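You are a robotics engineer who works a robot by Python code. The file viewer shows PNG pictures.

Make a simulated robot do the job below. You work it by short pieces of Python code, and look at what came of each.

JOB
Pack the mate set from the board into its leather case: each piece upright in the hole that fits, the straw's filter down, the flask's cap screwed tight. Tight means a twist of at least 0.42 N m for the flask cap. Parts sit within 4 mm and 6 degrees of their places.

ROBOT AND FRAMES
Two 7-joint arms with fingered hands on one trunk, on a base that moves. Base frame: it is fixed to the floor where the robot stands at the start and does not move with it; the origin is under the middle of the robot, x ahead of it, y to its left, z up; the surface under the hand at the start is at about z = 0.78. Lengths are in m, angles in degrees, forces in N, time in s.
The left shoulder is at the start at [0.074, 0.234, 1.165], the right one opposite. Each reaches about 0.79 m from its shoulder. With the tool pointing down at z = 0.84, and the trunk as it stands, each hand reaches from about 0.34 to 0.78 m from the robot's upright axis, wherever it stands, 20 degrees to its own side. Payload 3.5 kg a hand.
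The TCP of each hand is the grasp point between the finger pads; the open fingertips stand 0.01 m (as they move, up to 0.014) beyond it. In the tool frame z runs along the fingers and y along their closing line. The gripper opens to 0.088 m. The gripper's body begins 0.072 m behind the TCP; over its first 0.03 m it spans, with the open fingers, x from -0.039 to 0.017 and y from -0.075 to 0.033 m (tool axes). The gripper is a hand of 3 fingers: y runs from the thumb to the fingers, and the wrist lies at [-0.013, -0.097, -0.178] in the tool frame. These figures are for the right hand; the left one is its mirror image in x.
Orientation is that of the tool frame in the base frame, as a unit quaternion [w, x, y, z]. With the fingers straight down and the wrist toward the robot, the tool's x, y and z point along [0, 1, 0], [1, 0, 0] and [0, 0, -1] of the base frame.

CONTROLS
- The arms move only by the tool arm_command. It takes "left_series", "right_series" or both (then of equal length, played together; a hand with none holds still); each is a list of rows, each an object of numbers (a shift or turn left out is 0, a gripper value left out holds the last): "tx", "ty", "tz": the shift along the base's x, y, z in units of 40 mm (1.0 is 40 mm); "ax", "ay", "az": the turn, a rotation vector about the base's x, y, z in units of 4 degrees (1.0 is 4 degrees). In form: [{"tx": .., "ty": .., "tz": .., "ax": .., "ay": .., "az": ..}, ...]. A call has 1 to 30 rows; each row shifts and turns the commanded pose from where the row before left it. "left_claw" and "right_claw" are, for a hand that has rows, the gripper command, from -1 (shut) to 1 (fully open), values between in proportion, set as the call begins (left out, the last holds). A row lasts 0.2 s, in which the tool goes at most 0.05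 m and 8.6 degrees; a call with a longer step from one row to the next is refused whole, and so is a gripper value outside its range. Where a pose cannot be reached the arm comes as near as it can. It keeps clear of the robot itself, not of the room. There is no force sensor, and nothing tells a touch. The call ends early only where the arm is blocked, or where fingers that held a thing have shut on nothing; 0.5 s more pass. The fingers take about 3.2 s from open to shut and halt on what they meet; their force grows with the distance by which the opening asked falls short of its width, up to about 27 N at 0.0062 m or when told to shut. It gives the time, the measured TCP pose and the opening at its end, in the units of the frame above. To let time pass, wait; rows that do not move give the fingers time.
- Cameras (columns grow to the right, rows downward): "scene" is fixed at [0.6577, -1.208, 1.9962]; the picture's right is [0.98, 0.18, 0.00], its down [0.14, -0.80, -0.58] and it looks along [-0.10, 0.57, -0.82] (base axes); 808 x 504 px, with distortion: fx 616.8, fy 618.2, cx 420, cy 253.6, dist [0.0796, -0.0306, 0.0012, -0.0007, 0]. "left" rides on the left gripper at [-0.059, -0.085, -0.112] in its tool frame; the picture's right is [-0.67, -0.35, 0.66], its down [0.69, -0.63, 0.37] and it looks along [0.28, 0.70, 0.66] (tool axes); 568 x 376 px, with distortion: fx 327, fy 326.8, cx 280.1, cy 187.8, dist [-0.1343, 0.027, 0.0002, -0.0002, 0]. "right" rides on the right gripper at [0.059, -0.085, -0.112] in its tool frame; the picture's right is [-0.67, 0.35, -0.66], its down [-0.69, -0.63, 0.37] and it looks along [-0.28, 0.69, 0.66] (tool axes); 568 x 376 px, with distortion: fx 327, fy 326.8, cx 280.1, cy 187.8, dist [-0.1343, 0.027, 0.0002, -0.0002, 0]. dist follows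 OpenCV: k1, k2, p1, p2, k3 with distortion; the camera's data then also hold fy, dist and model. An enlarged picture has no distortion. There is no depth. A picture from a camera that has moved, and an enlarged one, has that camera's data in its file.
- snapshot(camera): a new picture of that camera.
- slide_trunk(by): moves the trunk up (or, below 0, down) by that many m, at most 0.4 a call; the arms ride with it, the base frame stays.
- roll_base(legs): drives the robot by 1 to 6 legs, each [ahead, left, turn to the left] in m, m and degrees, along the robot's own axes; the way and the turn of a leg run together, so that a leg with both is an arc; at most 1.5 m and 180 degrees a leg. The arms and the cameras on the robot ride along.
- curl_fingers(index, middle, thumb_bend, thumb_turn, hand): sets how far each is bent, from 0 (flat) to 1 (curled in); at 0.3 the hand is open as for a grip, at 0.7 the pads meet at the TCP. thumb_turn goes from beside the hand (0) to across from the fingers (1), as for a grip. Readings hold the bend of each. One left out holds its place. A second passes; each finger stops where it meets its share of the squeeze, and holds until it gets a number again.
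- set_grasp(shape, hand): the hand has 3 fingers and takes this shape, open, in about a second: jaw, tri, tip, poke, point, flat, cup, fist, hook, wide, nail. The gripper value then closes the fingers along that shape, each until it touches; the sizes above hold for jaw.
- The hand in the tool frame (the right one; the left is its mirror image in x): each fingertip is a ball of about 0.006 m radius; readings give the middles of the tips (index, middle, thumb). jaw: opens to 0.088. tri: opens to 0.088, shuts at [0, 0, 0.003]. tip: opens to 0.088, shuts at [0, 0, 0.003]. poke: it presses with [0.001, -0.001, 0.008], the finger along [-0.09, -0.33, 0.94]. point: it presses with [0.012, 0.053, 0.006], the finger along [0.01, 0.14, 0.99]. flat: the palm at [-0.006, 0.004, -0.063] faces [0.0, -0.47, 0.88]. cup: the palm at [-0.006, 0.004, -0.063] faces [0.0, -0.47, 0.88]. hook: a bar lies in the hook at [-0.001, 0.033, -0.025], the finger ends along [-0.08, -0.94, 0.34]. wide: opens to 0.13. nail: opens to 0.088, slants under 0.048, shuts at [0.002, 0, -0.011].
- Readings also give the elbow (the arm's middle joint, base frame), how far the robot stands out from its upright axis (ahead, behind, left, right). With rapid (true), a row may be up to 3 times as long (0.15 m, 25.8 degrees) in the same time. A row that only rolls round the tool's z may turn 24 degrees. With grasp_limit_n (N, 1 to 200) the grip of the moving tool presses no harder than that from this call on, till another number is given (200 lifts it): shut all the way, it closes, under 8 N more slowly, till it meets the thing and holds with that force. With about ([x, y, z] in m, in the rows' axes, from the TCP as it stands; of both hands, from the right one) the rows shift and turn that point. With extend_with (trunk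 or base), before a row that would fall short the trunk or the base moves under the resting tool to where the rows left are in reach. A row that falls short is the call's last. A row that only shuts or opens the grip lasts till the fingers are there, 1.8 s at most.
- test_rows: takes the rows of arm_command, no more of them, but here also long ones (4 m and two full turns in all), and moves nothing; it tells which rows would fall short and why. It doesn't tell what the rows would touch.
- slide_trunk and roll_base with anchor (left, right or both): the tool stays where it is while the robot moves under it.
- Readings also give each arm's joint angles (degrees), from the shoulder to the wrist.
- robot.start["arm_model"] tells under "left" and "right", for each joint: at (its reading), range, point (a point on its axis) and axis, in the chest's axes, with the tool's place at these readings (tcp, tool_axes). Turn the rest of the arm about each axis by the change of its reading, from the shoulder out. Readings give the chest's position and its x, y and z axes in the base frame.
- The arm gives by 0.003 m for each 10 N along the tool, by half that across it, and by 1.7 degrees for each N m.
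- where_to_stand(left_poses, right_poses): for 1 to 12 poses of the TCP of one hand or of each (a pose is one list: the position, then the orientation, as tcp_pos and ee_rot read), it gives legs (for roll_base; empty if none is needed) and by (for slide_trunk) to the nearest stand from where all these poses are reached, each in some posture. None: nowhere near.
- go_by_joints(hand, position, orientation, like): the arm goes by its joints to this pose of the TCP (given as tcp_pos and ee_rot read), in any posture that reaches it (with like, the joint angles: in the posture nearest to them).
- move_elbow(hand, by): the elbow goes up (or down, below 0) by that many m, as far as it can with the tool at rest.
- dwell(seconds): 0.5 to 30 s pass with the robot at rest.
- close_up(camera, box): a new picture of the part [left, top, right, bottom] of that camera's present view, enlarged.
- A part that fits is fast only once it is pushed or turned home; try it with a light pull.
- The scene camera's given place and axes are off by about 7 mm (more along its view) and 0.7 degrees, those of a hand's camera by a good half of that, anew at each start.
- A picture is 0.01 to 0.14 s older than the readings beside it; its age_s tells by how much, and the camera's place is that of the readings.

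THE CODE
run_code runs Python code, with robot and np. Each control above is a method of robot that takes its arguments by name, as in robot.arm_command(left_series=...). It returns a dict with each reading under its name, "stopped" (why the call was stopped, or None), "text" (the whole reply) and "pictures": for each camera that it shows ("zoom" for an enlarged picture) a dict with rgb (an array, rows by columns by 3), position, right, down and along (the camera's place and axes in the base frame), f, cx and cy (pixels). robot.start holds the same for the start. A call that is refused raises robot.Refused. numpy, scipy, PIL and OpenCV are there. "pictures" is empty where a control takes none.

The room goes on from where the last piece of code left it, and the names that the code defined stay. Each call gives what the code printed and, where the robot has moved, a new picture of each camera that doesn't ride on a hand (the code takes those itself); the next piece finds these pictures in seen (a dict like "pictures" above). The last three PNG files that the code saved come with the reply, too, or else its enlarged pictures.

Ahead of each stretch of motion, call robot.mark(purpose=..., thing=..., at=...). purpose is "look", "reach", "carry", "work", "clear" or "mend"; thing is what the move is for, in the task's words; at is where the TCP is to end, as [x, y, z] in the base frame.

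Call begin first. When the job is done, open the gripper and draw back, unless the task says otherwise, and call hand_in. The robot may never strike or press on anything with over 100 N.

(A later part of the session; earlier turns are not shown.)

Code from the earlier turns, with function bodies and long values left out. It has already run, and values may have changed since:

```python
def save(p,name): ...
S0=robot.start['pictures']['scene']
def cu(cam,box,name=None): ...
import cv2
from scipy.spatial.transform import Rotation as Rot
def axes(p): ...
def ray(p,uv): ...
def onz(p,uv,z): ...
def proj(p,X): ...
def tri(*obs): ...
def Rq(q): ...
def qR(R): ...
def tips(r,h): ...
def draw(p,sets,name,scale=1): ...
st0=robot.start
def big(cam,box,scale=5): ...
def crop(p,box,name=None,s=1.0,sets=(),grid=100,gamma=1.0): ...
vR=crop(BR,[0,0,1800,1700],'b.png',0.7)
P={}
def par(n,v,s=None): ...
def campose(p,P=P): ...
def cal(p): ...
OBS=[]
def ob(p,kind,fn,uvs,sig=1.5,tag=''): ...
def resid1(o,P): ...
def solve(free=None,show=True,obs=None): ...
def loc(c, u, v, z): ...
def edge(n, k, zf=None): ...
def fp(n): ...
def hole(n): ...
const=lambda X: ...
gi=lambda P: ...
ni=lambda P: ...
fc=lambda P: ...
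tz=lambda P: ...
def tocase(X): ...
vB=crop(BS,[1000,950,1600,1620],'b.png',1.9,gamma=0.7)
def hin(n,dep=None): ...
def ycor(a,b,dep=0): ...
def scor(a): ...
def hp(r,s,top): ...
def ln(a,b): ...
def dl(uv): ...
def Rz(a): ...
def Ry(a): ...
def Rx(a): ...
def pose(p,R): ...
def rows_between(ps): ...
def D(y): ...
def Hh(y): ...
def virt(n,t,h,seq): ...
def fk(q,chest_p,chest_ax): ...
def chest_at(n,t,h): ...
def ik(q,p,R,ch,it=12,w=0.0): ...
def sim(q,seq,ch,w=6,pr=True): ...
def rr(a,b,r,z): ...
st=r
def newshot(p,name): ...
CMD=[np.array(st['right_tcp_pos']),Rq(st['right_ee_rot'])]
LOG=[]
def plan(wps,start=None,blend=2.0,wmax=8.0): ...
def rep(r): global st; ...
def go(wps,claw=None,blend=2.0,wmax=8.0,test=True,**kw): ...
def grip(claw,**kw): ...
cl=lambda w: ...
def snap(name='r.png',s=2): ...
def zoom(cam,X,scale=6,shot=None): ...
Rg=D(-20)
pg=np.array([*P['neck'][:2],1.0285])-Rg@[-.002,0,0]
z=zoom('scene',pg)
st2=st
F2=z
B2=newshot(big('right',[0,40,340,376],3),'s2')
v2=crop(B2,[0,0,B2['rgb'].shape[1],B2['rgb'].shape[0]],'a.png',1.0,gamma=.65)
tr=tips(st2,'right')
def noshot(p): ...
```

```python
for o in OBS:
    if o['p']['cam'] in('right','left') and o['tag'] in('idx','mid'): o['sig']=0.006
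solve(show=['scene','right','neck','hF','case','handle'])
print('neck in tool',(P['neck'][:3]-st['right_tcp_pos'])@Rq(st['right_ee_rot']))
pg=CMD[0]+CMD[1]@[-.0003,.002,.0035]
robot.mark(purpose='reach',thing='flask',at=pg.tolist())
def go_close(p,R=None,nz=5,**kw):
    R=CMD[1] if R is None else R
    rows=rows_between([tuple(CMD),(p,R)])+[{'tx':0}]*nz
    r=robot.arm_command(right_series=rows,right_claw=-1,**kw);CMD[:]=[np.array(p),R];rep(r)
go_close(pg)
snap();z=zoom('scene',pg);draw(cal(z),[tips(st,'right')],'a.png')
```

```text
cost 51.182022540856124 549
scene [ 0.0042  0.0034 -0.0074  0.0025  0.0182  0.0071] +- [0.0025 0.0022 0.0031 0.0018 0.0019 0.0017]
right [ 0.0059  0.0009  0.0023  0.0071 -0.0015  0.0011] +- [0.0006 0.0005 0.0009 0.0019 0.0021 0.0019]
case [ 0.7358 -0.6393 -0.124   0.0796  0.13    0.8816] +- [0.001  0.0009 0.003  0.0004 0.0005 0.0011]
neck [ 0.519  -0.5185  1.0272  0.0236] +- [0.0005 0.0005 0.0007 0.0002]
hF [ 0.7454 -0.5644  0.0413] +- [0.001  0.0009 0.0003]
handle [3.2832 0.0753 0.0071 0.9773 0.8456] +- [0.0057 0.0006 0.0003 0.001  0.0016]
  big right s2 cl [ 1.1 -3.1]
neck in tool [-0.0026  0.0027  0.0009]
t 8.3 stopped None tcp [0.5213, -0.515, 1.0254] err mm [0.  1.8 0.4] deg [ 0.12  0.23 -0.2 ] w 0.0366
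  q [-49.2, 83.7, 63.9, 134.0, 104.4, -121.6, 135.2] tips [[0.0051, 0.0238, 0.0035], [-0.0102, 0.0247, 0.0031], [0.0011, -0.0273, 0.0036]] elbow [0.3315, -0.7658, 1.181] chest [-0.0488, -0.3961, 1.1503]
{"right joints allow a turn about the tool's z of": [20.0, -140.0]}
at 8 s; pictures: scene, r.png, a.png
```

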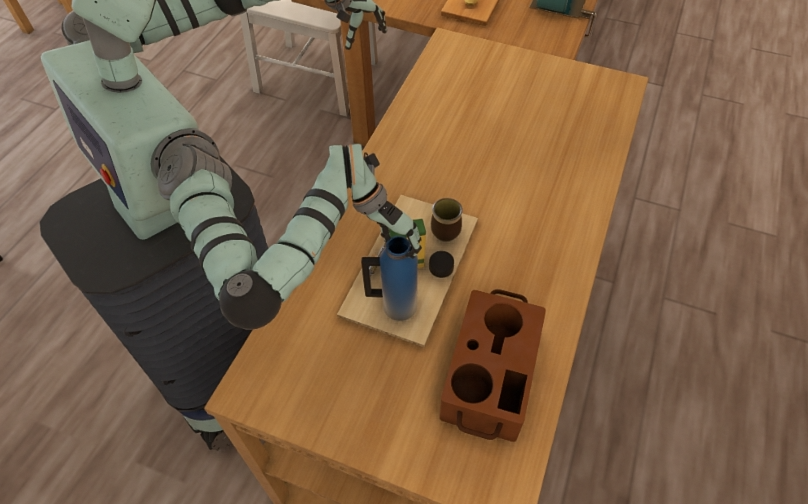

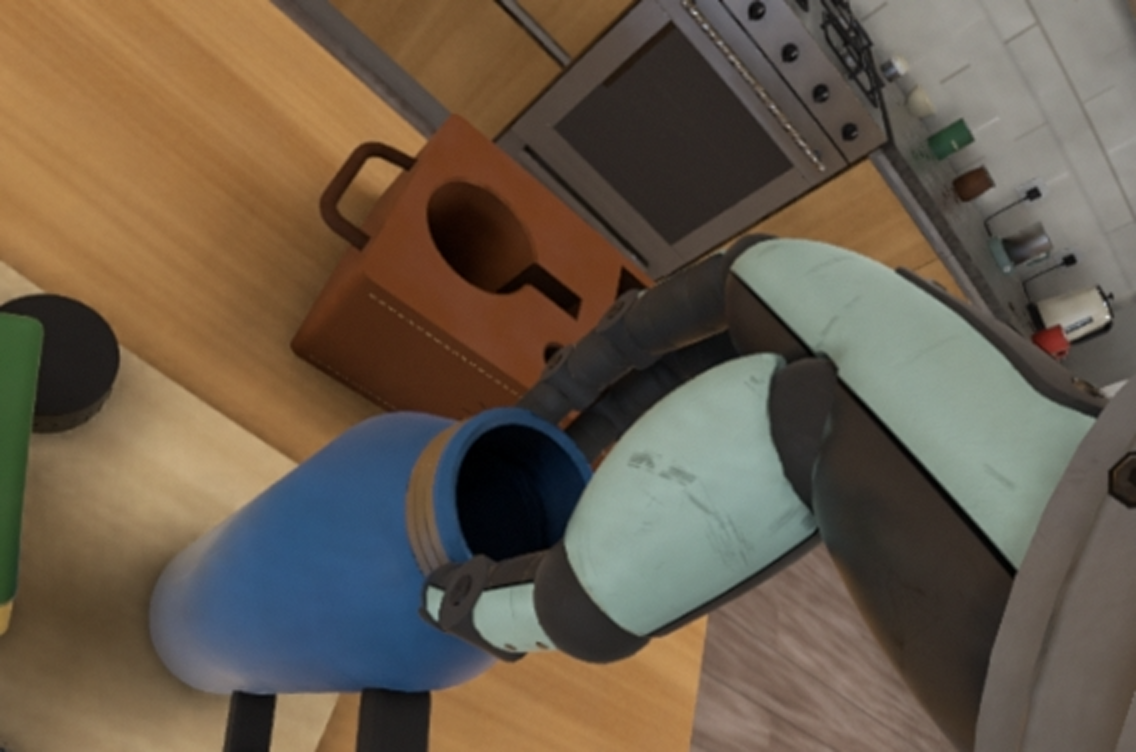

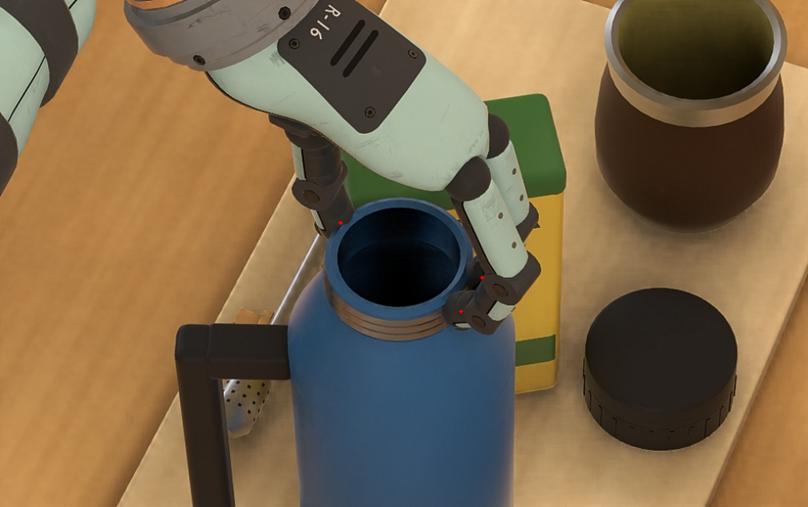

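```python
z=zoom('right',P['neck'][:3],3);crop(z,[0,0,568,376],'b.png',2,gamma=.6);draw(cal(crop(z,[0,0,568,376],None,2,gamma=.6)),[tips(st,'right')],'b.png');G0=z
z=zoom('scene',pg);draw(cal(crop(z,[270,150,570,380],None,3.5,gamma=.6)),[tips(st,'right')],'a.png');print(st['right_bend'])
```

```text
[0.54, 0.53, 0.55, 1.0]
at 8 s; pictures: b.png, a.png
```

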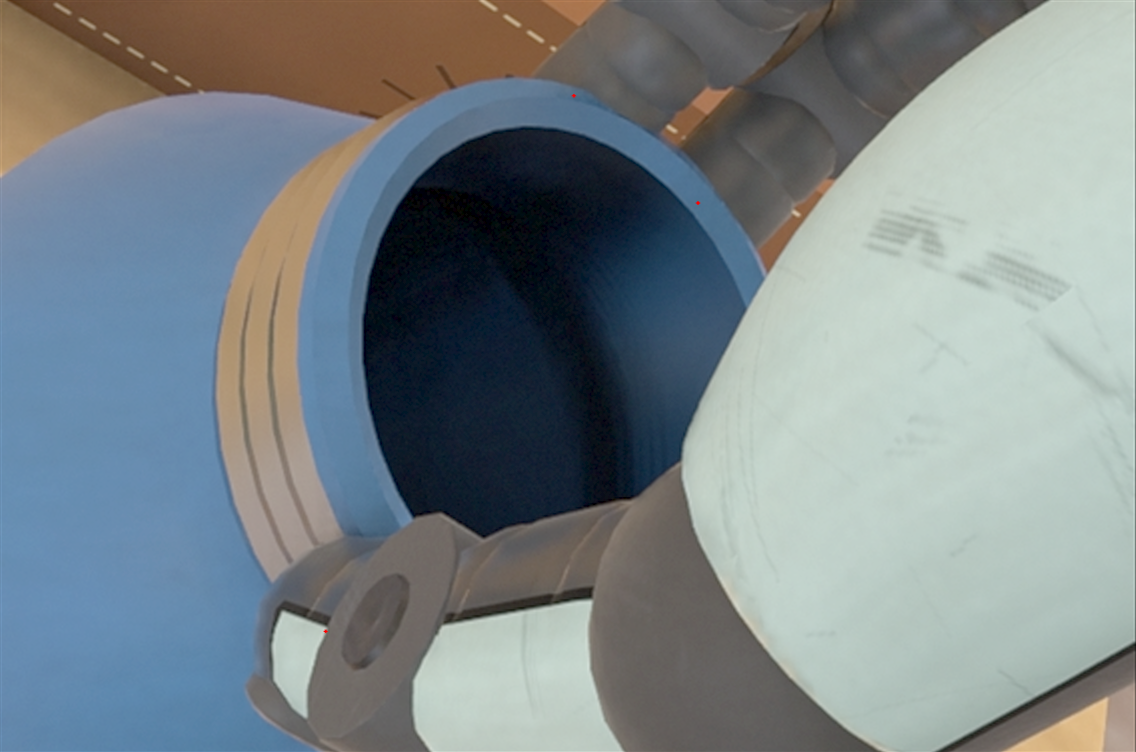

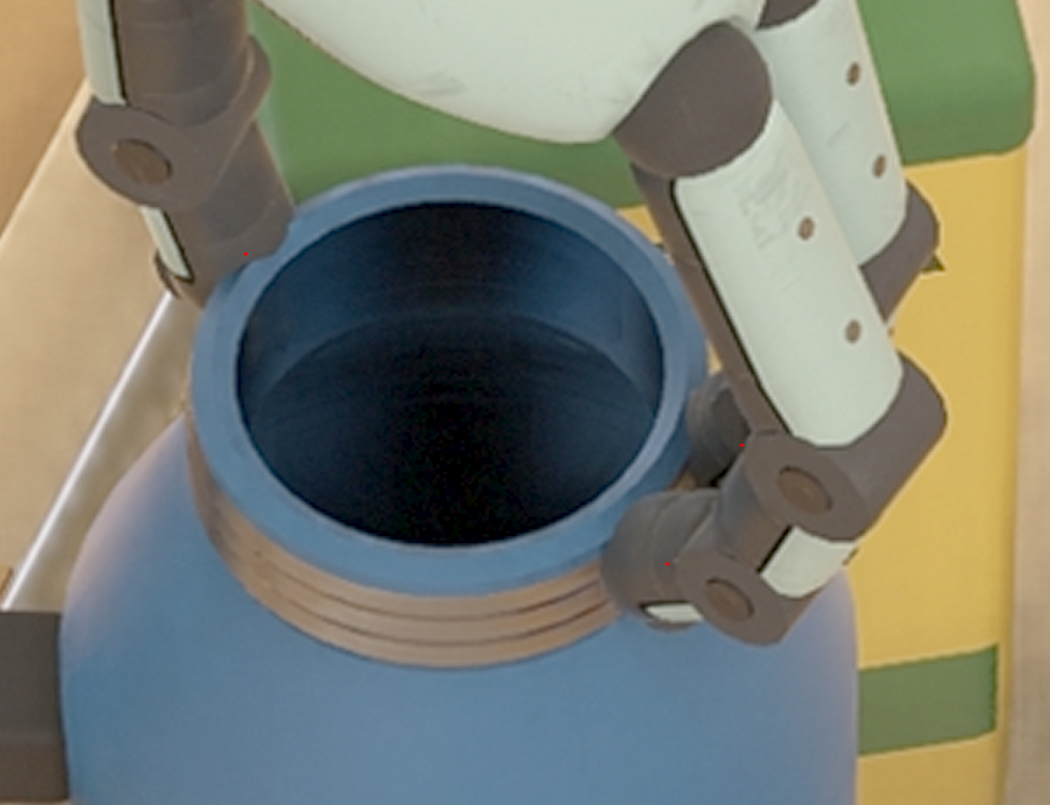

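```python
pF0=CMD[0].copy();RF0=CMD[1].copy()
dyaw=np.degrees(P['case'][2]+1.5*np.pi-P['handle'][0]);print(dyaw)
RF1=Rz(dyaw)@RF0;offF=(P['neck'][:3]-pF0)@RF0;print(offF)
pF1=np.array([*P['hF'][:2],P['neck'][2]+.0877+.008])-RF1@offF
robot.mark(purpose='carry',thing='flask',at=(pF1-[0,0,.099]).tolist())
go([(pF0+[0,0,.015],RF0,.012)],blend=1)
G1=zoom('right',P['neck'][:3]+[0,0,.015],3);crop(G1,[0,0,568,376],'b.png',2,gamma=.6);snap()
```

```text
74.78335312679872
[-0.0024 -0.0015 -0.0022]
3 rows
t 9.3 stopped None tcp [0.5187, -0.5147, 1.0396] err mm [-2.6  2.1 -0.4] deg [ 0.03  0.16 -0.11] w 0.0319
  q [-49.9, 84.3, 67.6, 133.5, 108.2, -124.2, 135.8] tips [[0.0062, 0.0225, 0.0043], [-0.0099, 0.0247, 0.0032], [-0.0002, -0.027, 0.0037]] elbow [0.3317, -0.7659, 1.1855] chest [-0.0485, -0.3964, 1.1503]
{"right joints allow a turn about the tool's z of": [20.0, -130.0]}
at 9 s; pictures: scene, b.png, r.png
```

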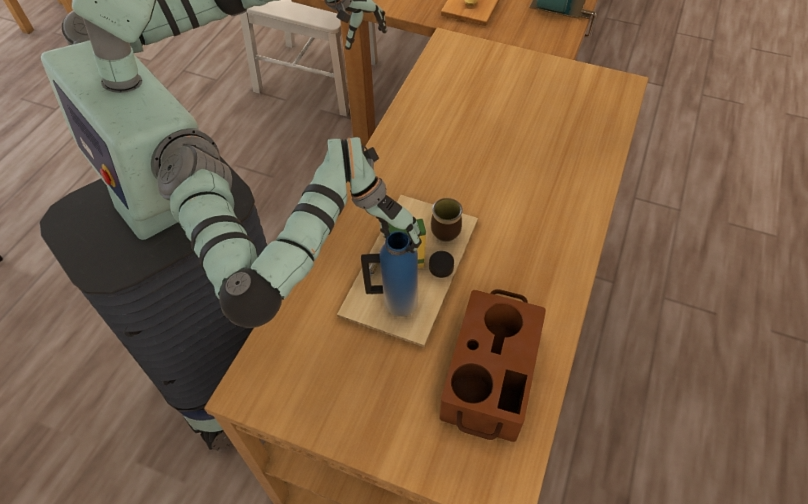

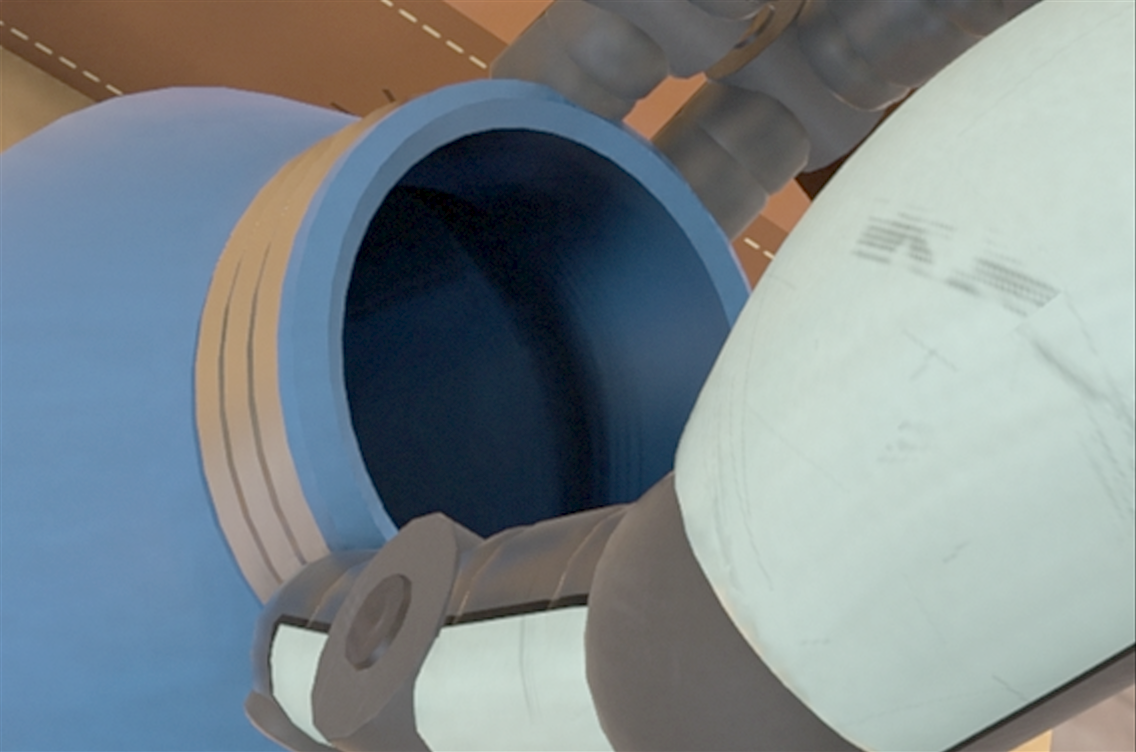

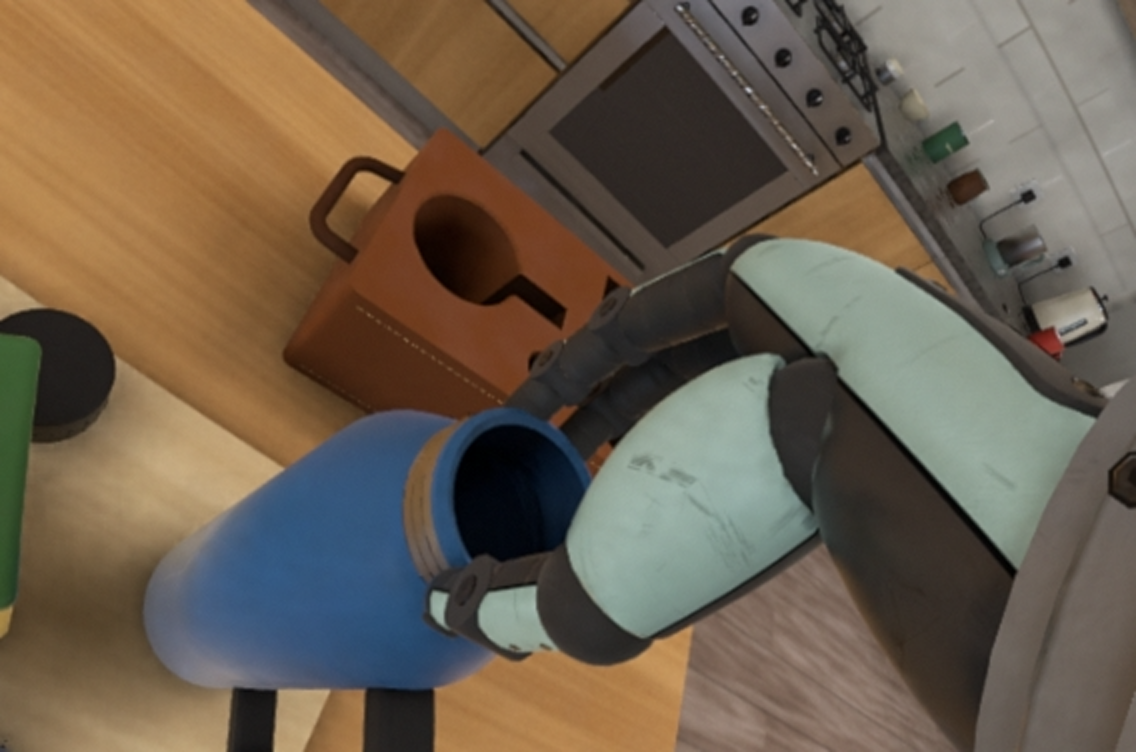

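```python
print(st['right_bend']);rep(robot.dwell(seconds=0.8));print(st['right_bend'])
G1=zoom('right',P['neck'][:3]+[0,0,.015],3);crop(G1,[0,0,568,376],'b.png',2,gamma=.6)
```

```text
[0.54, 0.53, 0.55, 1.0]
t 10.1 stopped None tcp [0.5189, -0.5149, 1.0398] err mm [-2.4  1.9 -0.2] deg [ 0.03  0.16 -0.2 ] w 0.0316
  q [-49.9, 84.3, 67.7, 133.5, 108.3, -124.2, 135.8] tips [[0.0062, 0.0225, 0.0043], [-0.0099, 0.0247, 0.0032], [-0.0002, -0.027, 0.0037]] elbow [0.3317, -0.7659, 1.1855] chest [-0.0491, -0.3961, 1.1503]
[0.54, 0.53, 0.55, 1.0]
at 10 s; pictures: scene, b.png
```

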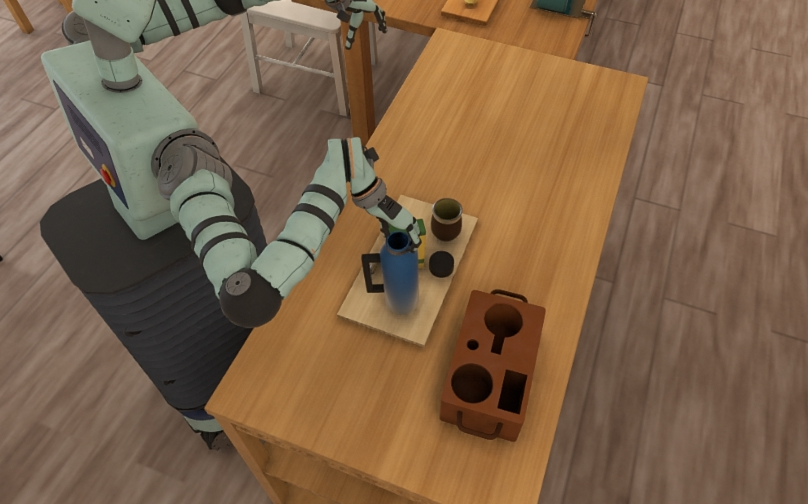

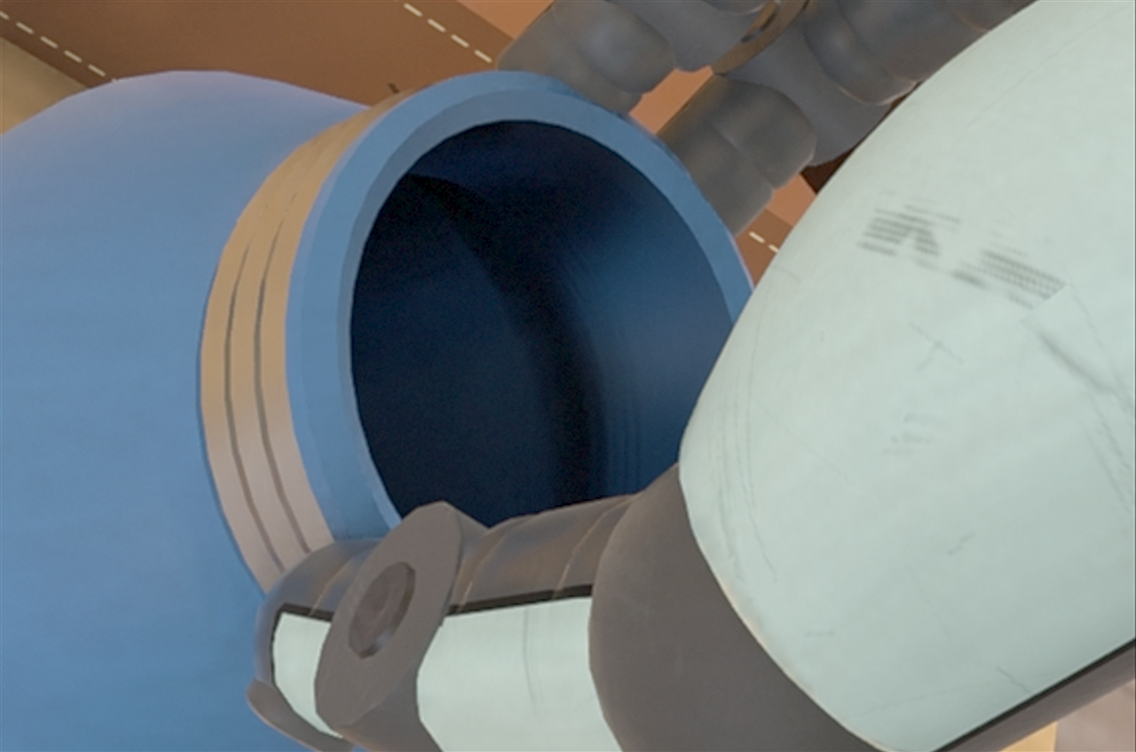

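```python
pF1=pF1+[0,0,.004]
go([(CMD[0]+[.01,0,.03],Rz(8)@RF0,.03),([.60,-.535,pF1[2]+.004],Rz(35)@RF0,.035),(pF1,RF1,.03)],blend=3)
snap();z=zoom('scene',pF1-[0,0,.15],3);save(z,'a.png')
```

```text
13 rows
t 13.3 stopped None tcp [0.7448, -0.5612, 1.1268] err mm [0.5 0.6 2.1] deg [ 0.03  0.11 -0.17] w 0.0316
  q [35.8, 96.4, 2.3, 40.6, 132.8, -106.2, -9.6] tips [[0.005, 0.0225, 0.0026], [-0.0087, 0.0236, 0.0036], [0.0009, -0.0282, 0.0036]] elbow [0.4255, -0.6488, 1.1989] chest [-0.0473, -0.3971, 1.1499]
{"right joints allow a turn about the tool's z of": [130.0, 0.0]}
at 13 s; pictures: scene, r.png, a.png
```

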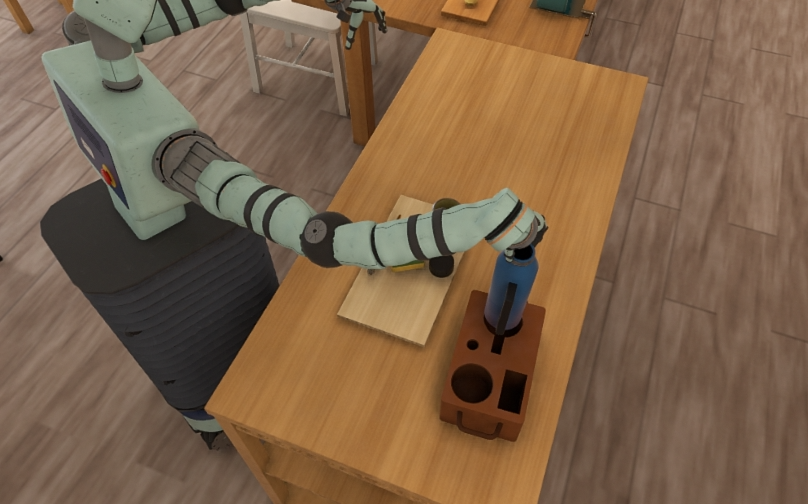

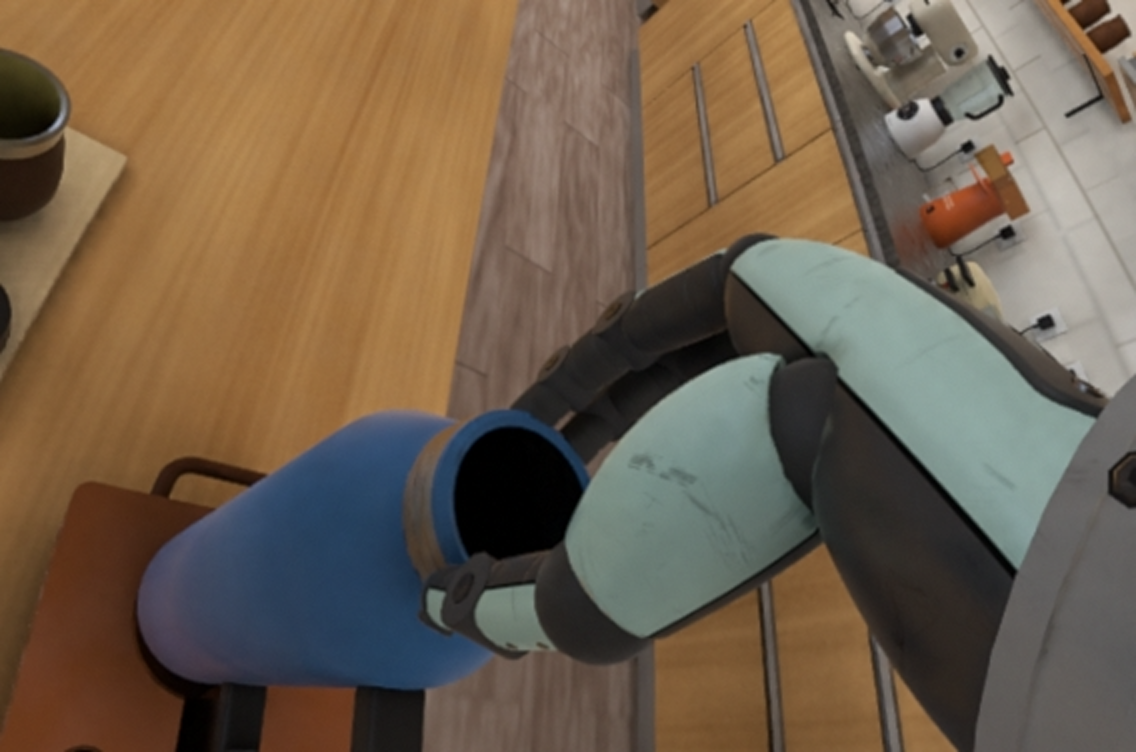

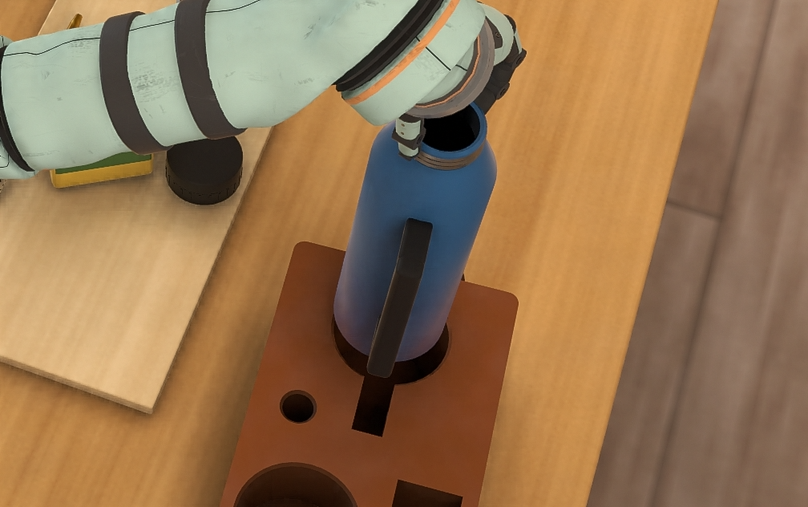

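```python
st3=st
B3=newshot(big('right',[0,20,320,376],3),'s3');v3=crop(B3,[0,0,B3['rgb'].shape[1],B3['rgb'].shape[0]],'a.png',1.0,gamma=.65)
b=big('scene',[445,230,579,365],6);w3=crop(b,[100,0,700,800],'b.png',1.5,gamma=.65)
```

```text
at 13 s; pictures: a.png, b.png
```

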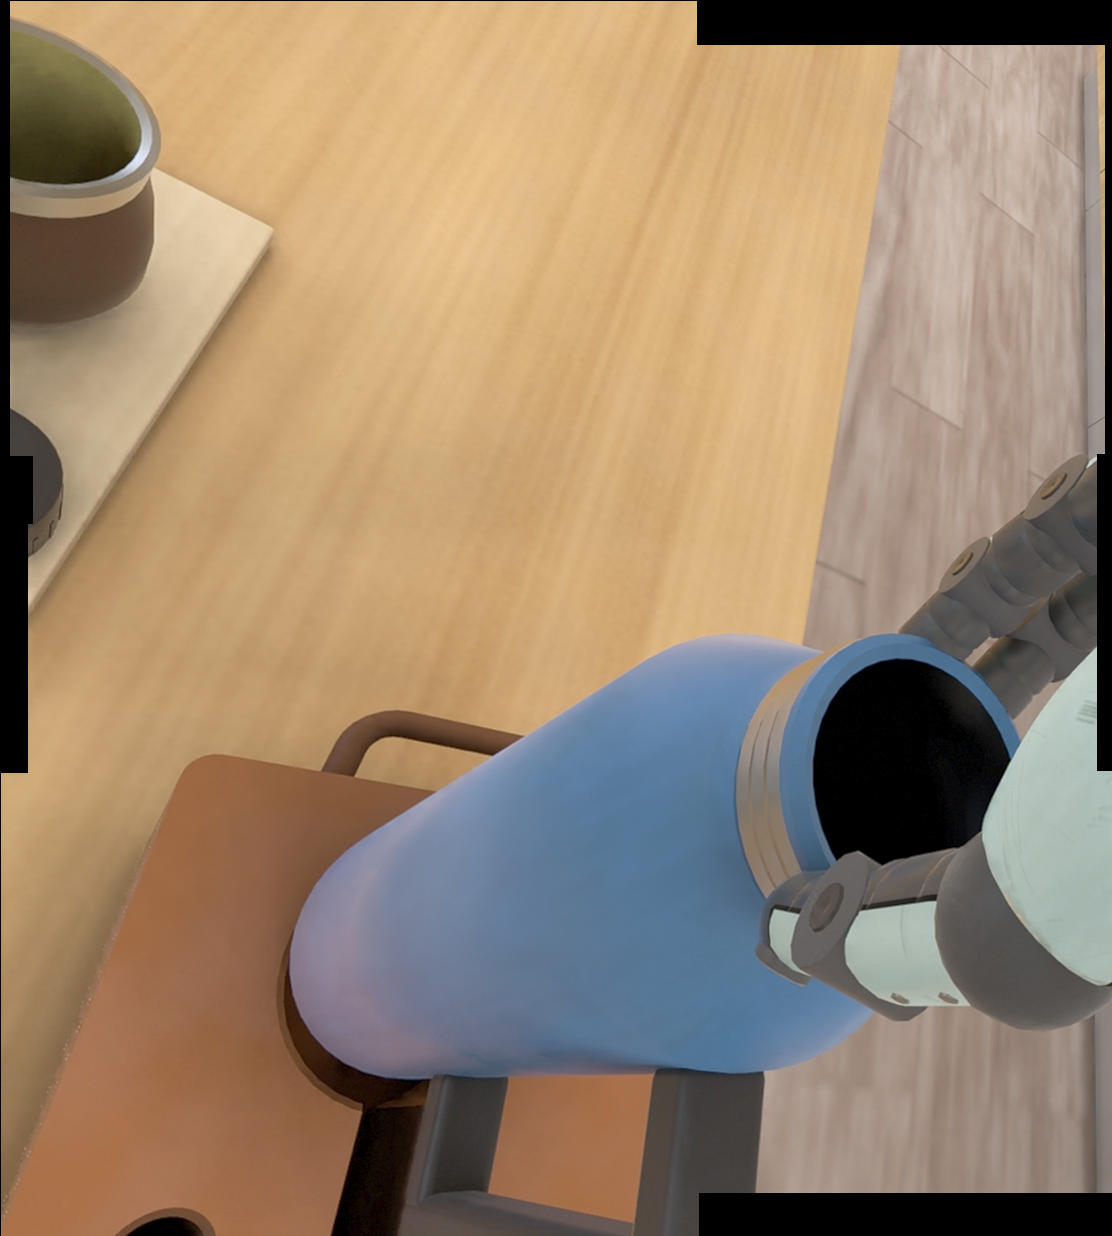

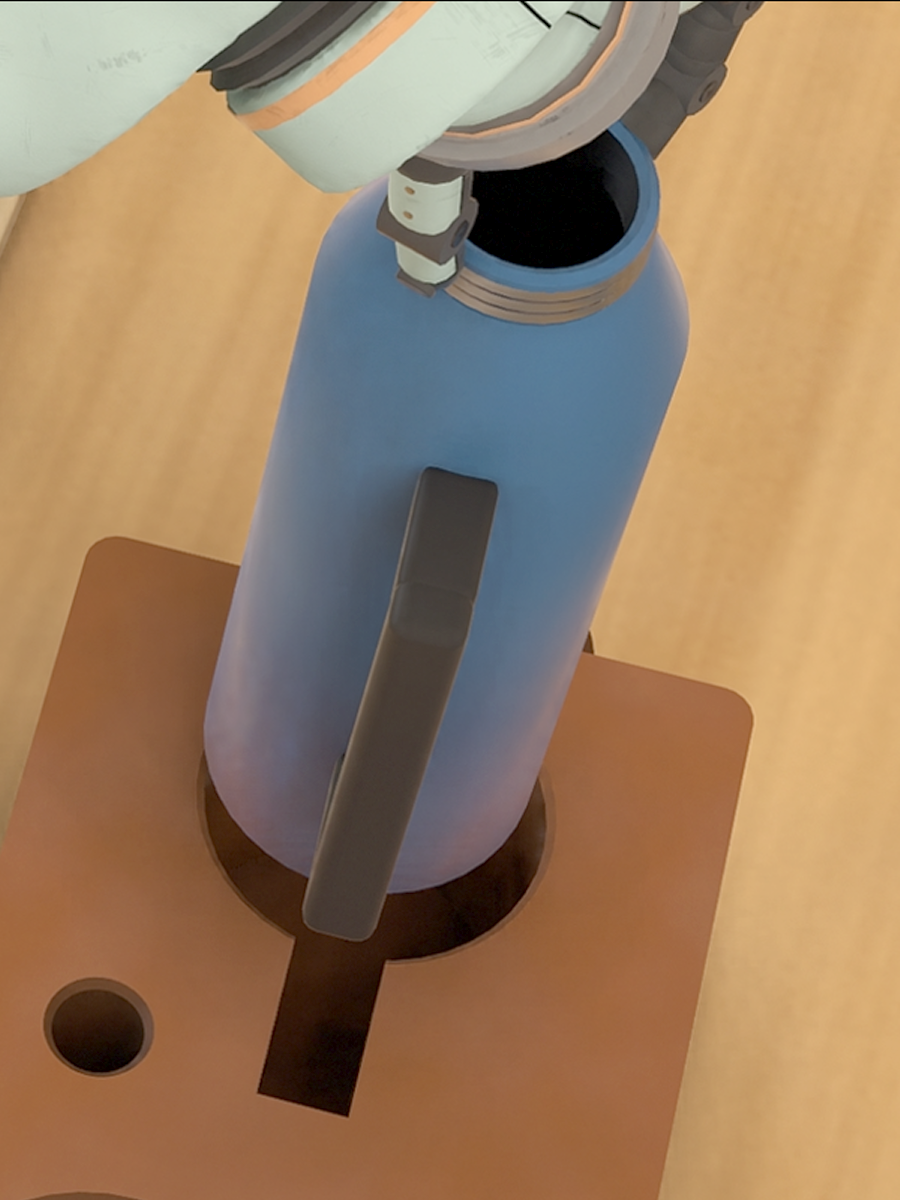

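```python
def resid1(o,P):
    c,M=campose(o['p'],P)
    if o.get('fr'):
        f=P[o['fr']];Rf=cv2.Rodrigues(np.array([f[3],f[4],0.]))[0]
        if len(f)>5: Rf=Rf@cv2.Rodrigues(np.array([0,0,f[5]]))[0]
        c=Rf.T@(c-f[:3]);M=Rf.T@M
    d=o['d']@M.T;F=o['fn'](P)
    if o['kind']=='pt':
        v=(np.array(F)-c)@M;v/=np.linalg.norm(v);return (v-o['d'][0])/o['sig']
    if o['kind']=='line':
        a,b=F;n=np.cross(a-c,b-c);n/=np.linalg.norm(n);return d@n/o['sig']
    if o['kind']=='circ':
        x,y,z,r=F;X=c+d*((z-c[2])/d[:,2])[:,None];e=X-[x,y,z];e/=np.linalg.norm(e,axis=1)[:,None]
        a=np.array([x,y,z])+r*e;t=np.cross([0,0,1],e);n=np.cross(a-c,t);n/=np.linalg.norm(n,axis=1)[:,None];return (d*n).sum(1)/o['sig']
    if o['kind']=='cyl':
        x,y,r=F;v=np.array([x,y])-c[:2];h=np.linalg.norm(d[:,:2],axis=1);u=d[:,:2]/h[:,None]
        return (np.abs(u[:,0]*v[1]-u[:,1]*v[0])-r)/(np.linalg.norm(v)/h)/o['sig']
def obf(fr,*a,**k): ob(*a,**k);OBS[-1]['fr']=fr
par('foot',[.231,.037],[.003,.002])
ft0=lambda P:[*P['neck'][:2],P['neck'][2]-P['foot'][0],P['foot'][1]]
ob(v2,'circ',ft0,[(314,905),(350,990),(410,1019),(335,832)],2,'foot');ob(vB,'circ',ft0,[(447,1223),(350,1190),(550,1190)],4,'foot');ob(vR,'circ',ft0,[(642,705),(665,756)],2,'foot')
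ob(v3,'line',edge('table','f'),[(899,47),(804,642)],2,'tf');ob(v3,'line',edge('board','l'),[(158,168),(270,226)],2,'bl');ob(v3,'line',edge('board','f'),[(272,232),(30,603)],3,'bf')
ob(v3,'circ',gi,[(141,135),(60,184),(50,45)],2,'gi');ob(v3,'circ',fp('cap'),[(63,478),(20,414)],2,'cap')
ob(v3,'line',edge('case','l'),[(225,754),(432,791)],2,'cl');ob(v3,'line',edge('case','n'),[(181,773),(160,820)],2,'cn');ob(v3,'circ',hole('hF'),[(277,990),(305,1068),(355,1106)],2,'hF');ob(v3,'circ',hole('hS'),[(180,1208),(120,1232),(215,1232)],2,'hS')
par('f3',[.7455,-.564,1.128,0,0,4.588])
rim=lambda P:[0,0,0,P['neck_ri'][0]];bod=lambda P:[0,0,P['flask_r'][0]];ft=lambda P:[0,0,-P['foot'][0],P['foot'][1]]
def hq(r,s,top): return lambda P:np.array([P['handle'][1] if r is None else r,s*P['handle'][2],P['handle'][3 if top else 4]-P['neck'][2]])
obf('f3',v3,'circ',rim,[(813,775),(903,658),(1010,760),(834,855)],2,'rim');obf('f3',v3,'cyl',bod,[(436,791),(523,737),(620,677),(520,1076),(640,1073)],2,'bod');obf('f3',v3,'circ',ft,[(290,965),(325,1047),(390,1078),(315,885)],2,'ft')
obf('f3',w3,'circ',rim,[(638,192),(550,268),(475,244),(612,134)],3,'rim');obf('f3',w3,'cyl',bod,[(303,310),(240,567),(208,705),(672,390),(582,652),(545,758)],3,'bod');obf('f3',w3,'circ',ft,[(400,893),(290,868),(480,865),(230,815)],3,'ft')
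obf('f3',w3,'line',ln(hq(None,1,0),hq(None,1,1)),[(467,640),(378,925)],3,'h');obf('f3',w3,'line',ln(hq(None,-1,0),hq(None,-1,1)),[(386,625),(304,905)],3,'h')
solve(show=['scene','right','hF','case','f3','foot','s3','hS','hG','yerba','gourd','cap','stip','send'])
f=P['f3'];Rf=Rot.from_rotvec([f[3],f[4],0]).as_matrix();foot=f[:3]+Rf@[0,0,-.233]
print('foot',foot,'to hole',P['hF'][:2]-foot[:2],'top',P['hF'][:2]-f[:2],'tilt',np.degrees(f[3:5]),'yaw err',np.degrees(P['case'][2]+1.5*np.pi-f[5]))
```

```text
cost 57.77630586183325 632
scene [ 0.0045  0.0048 -0.0056  0.0037  0.0179  0.0073] +- [0.0022 0.0018 0.0025 0.0015 0.0017 0.0015]
right [ 0.006   0.0008  0.0022  0.0064 -0.0015  0.0013] +- [0.0005 0.0005 0.0008 0.0017 0.0017 0.0017]
case [ 0.7352 -0.6392 -0.1231  0.0796  0.1297  0.882 ] +- [0.0008 0.0008 0.0028 0.0004 0.0004 0.001 ]
yerba [ 0.5126 -0.4008  0.3512  0.0401  0.0199  0.9328] +- [0.0006 0.0006 0.0074 0.0003 0.0003 0.0011]
gourd [ 0.5911 -0.2943  0.885   0.0351] +- [0.0006 0.0007 0.0011 0.0003]
cap [ 0.5949 -0.3977  0.821   0.0289] +- [0.0007 0.0007 0.0015 0.0003]
hF [ 0.7449 -0.5642  0.0411] +- [0.0008 0.0007 0.0002]
hG [ 0.696  -0.7128  0.0412] +- [0.0009 0.0008 0.0002]
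hS [ 0.6881 -0.6315  0.0123] +- [0.0008 0.0007 0.0002]
stip [ 0.4733 -0.2691  0.8092] +- [0.0009 0.0014 0.0023]
send [ 0.4361 -0.4543  0.8051] +- [0.0012 0.0013 0.0035]
s3 [ 0.0001  0.0002  0.0003 -0.0007  0.0007 -0.0004] +- [0.0006 0.0005 0.0006 0.0014 0.0014 0.0014]
foot [0.23   0.0378] +- [0.0013 0.0004]
f3 [ 0.746  -0.565   1.1277  0.0298  0.0231  4.6069] +- [0.0008 0.0008 0.001  0.0028 0.0024 0.0055]
  big right s2 cl [ 1.  -3.3]
foot [ 0.7406 -0.558   0.8949] to hole [ 0.0042 -0.0061] top [-0.0012  0.0008] tilt [1.7085 1.3248] yaw err -1.0096388524576925
at 13 s; pictures: none, as the robot has not moved
```

```python
Rc=Rz(-1.0)@Rf.T;tgt=np.array([*P['hF'][:2],f[2]-.008])
go([(tgt+Rc@(CMD[0]-f[:3]),Rc@CMD[1],.006)],blend=1)
v4=crop(zoom('right',[.74,-.57,.95],2,shot='s4'),[0,0,568,376],'a.png',2,gamma=.65)
b=big('scene',[445,230,579,365],6);w4=crop(b,[100,0,700,800],'b.png',1.5,gamma=.65)
```

```text
3 rows
t 14.4 stopped None tcp [0.7451, -0.5597, 1.1184] err mm [1.8 1.3 1.8] deg [-0.11  0.09 -0.04] w 0.0316
  q [24.6, 97.6, 7.8, 46.0, 132.7, -100.2, -9.8] tips [[0.005, 0.0225, 0.0026], [-0.0087, 0.0236, 0.0036], [0.0009, -0.0282, 0.0036]] elbow [0.4248, -0.661, 1.1988] chest [-0.047, -0.397, 1.1499]
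{"right joints allow a turn about the tool's z of": [130.0, -10.0]}
at 14 s; pictures: scene, a.png, b.png
```

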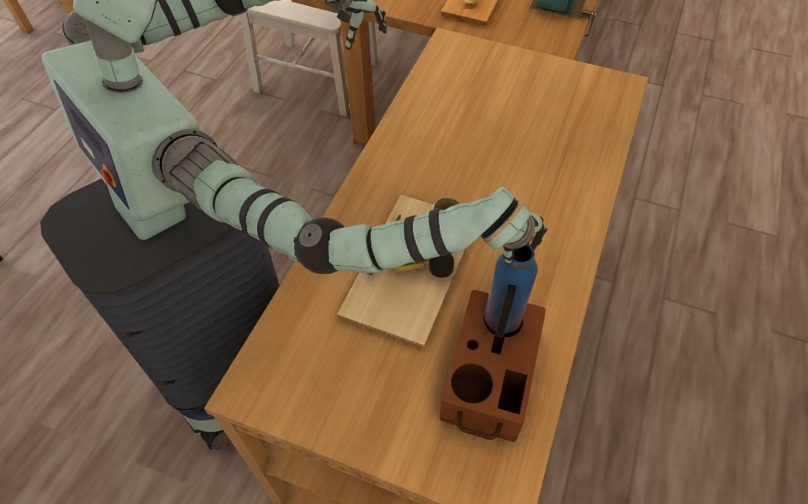

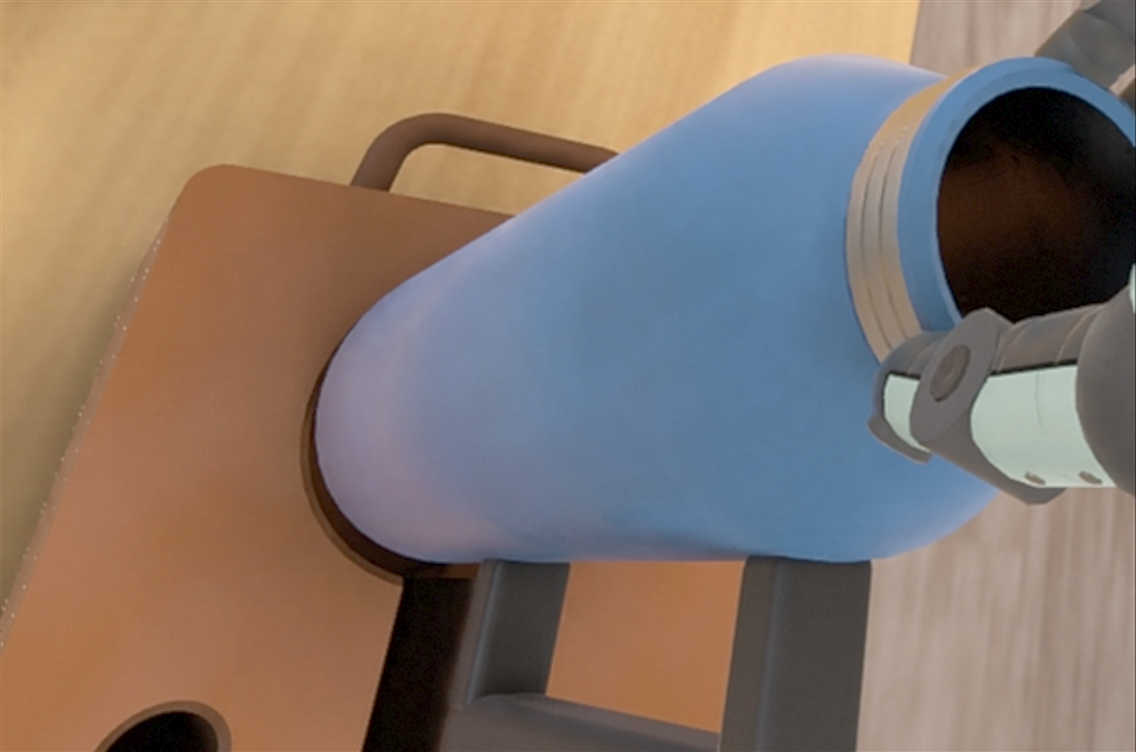

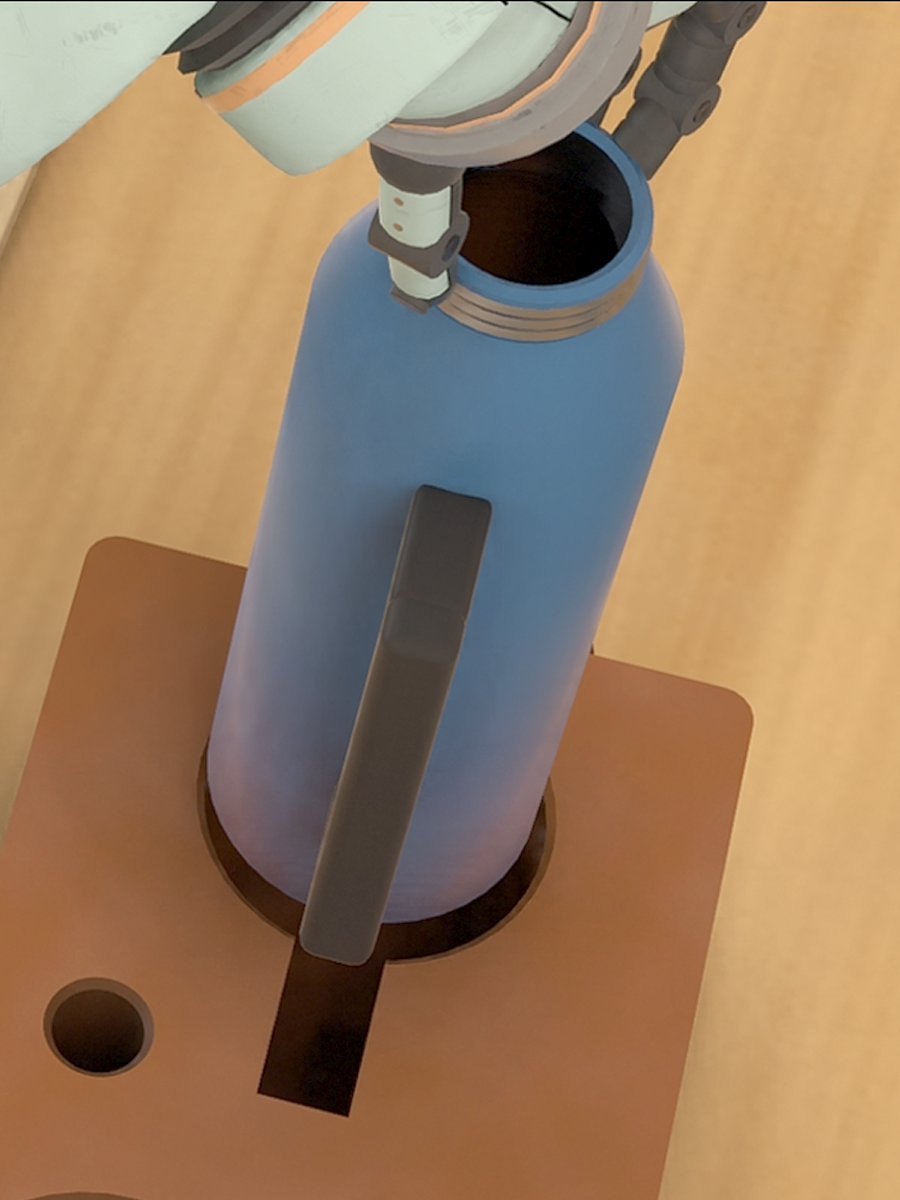

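```python
n0=len(OBS);par('f4',P['f3']-[0,0,.008,0,0,0])
ob(v4,'line',edge('case','l'),[(235,165),(512,215)],2,'cl');ob(v4,'line',edge('case','n'),[(186,186),(168,222)],2,'cn');ob(v4,'circ',hole('hF'),[(300,450),(335,543),(398,583)],2,'hF');ob(v4,'circ',hole('hS'),[(186,700),(92,748),(231,745)],2,'hS')
obf('f4',v4,'circ',rim,[(937,215),(1040,87),(1130,143),(960,313)],2,'rim');obf('f4',v4,'cyl',bod,[(515,215),(618,153),(720,95),(575,562),(740,560)],2,'bod');obf('f4',v4,'circ',ft,[(315,435),(355,527),(430,562),(345,340)],2,'ft')
obf('f4',w4,'circ',rim,[(633,210),(545,285),(468,259),(600,146)],3,'rim');obf('f4',w4,'cyl',bod,[(300,335),(248,568),(211,735),(670,400),(592,655),(550,778)],3,'bod');obf('f4',w4,'circ',ft,[(400,922),(295,898),(485,890),(230,840)],3,'ft')
obf('f4',w4,'line',ln(hq(None,1,0),hq(None,1,1)),[(458,655),(372,950)],3,'h');obf('f4',w4,'line',ln(hq(None,-1,0),hq(None,-1,1)),[(379,640),(300,932)],3,'h')
solve(free=['f4','s4'],obs=OBS[n0:]);del OBS[n0:]
f=P['f4'];Rf=Rot.from_rotvec([f[3],f[4],0]).as_matrix();foot=f[:3]+Rf@[0,0,-.233]
print('foot',foot,'to hole',P['hF'][:2]-foot[:2],'top',P['hF'][:2]-f[:2],'tilt',np.degrees(f[3:5]),'yaw err',np.degrees(P['case'][2]+1.5*np.pi-f[5]))
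```

```text
cost 5.221176718073519 59
s4 [ 0.0007  0.0004 -0.     -0.0007  0.0008 -0.0014] +- [0.0004 0.0004 0.0005 0.0014 0.0013 0.0014]
f4 [ 0.7462 -0.5629  1.1188  0.0094  0.0161  4.5904] +- [0.0003 0.0005 0.0007 0.0021 0.0019 0.005 ]
foot [ 0.7425 -0.5607  0.8859] to hole [ 0.0024 -0.0035] top [-0.0014 -0.0013] tilt [0.5401 0.9203] yaw err -0.06595603051341216
at 14 s; pictures: none, as the robot has not moved
```

```python
pa=CMD[0].copy();Ra=CMD[1].copy()
go([(pa+[.0022,-.0031,-.002],Ra,.003),(pa+[.0022,-.0031,-.016],Ra,.006)],blend=1)
snap();z=zoom('scene',[.745,-.58,.93],6);crop(z,[0,0,808,504],'a.png',1.3,gamma=.65)
```

```text
5 rows
t 15.8 stopped None tcp [0.7471, -0.5624, 1.1008] err mm [1.6 1.7 0.2] deg [-0.    0.05 -0.04] w 0.0314
  q [20.4, 96.4, 10.5, 46.5, 132.0, -98.0, -11.6] tips [[0.005, 0.0225, 0.0026], [-0.0089, 0.0251, 0.0039], [-0.0009, -0.029, 0.0028]] elbow [0.4217, -0.6657, 1.1913] chest [-0.047, -0.3971, 1.1499]
{"right joints allow a turn about the tool's z of": [130.0, -10.0]}
at 16 s; pictures: scene, r.png, a.png
```

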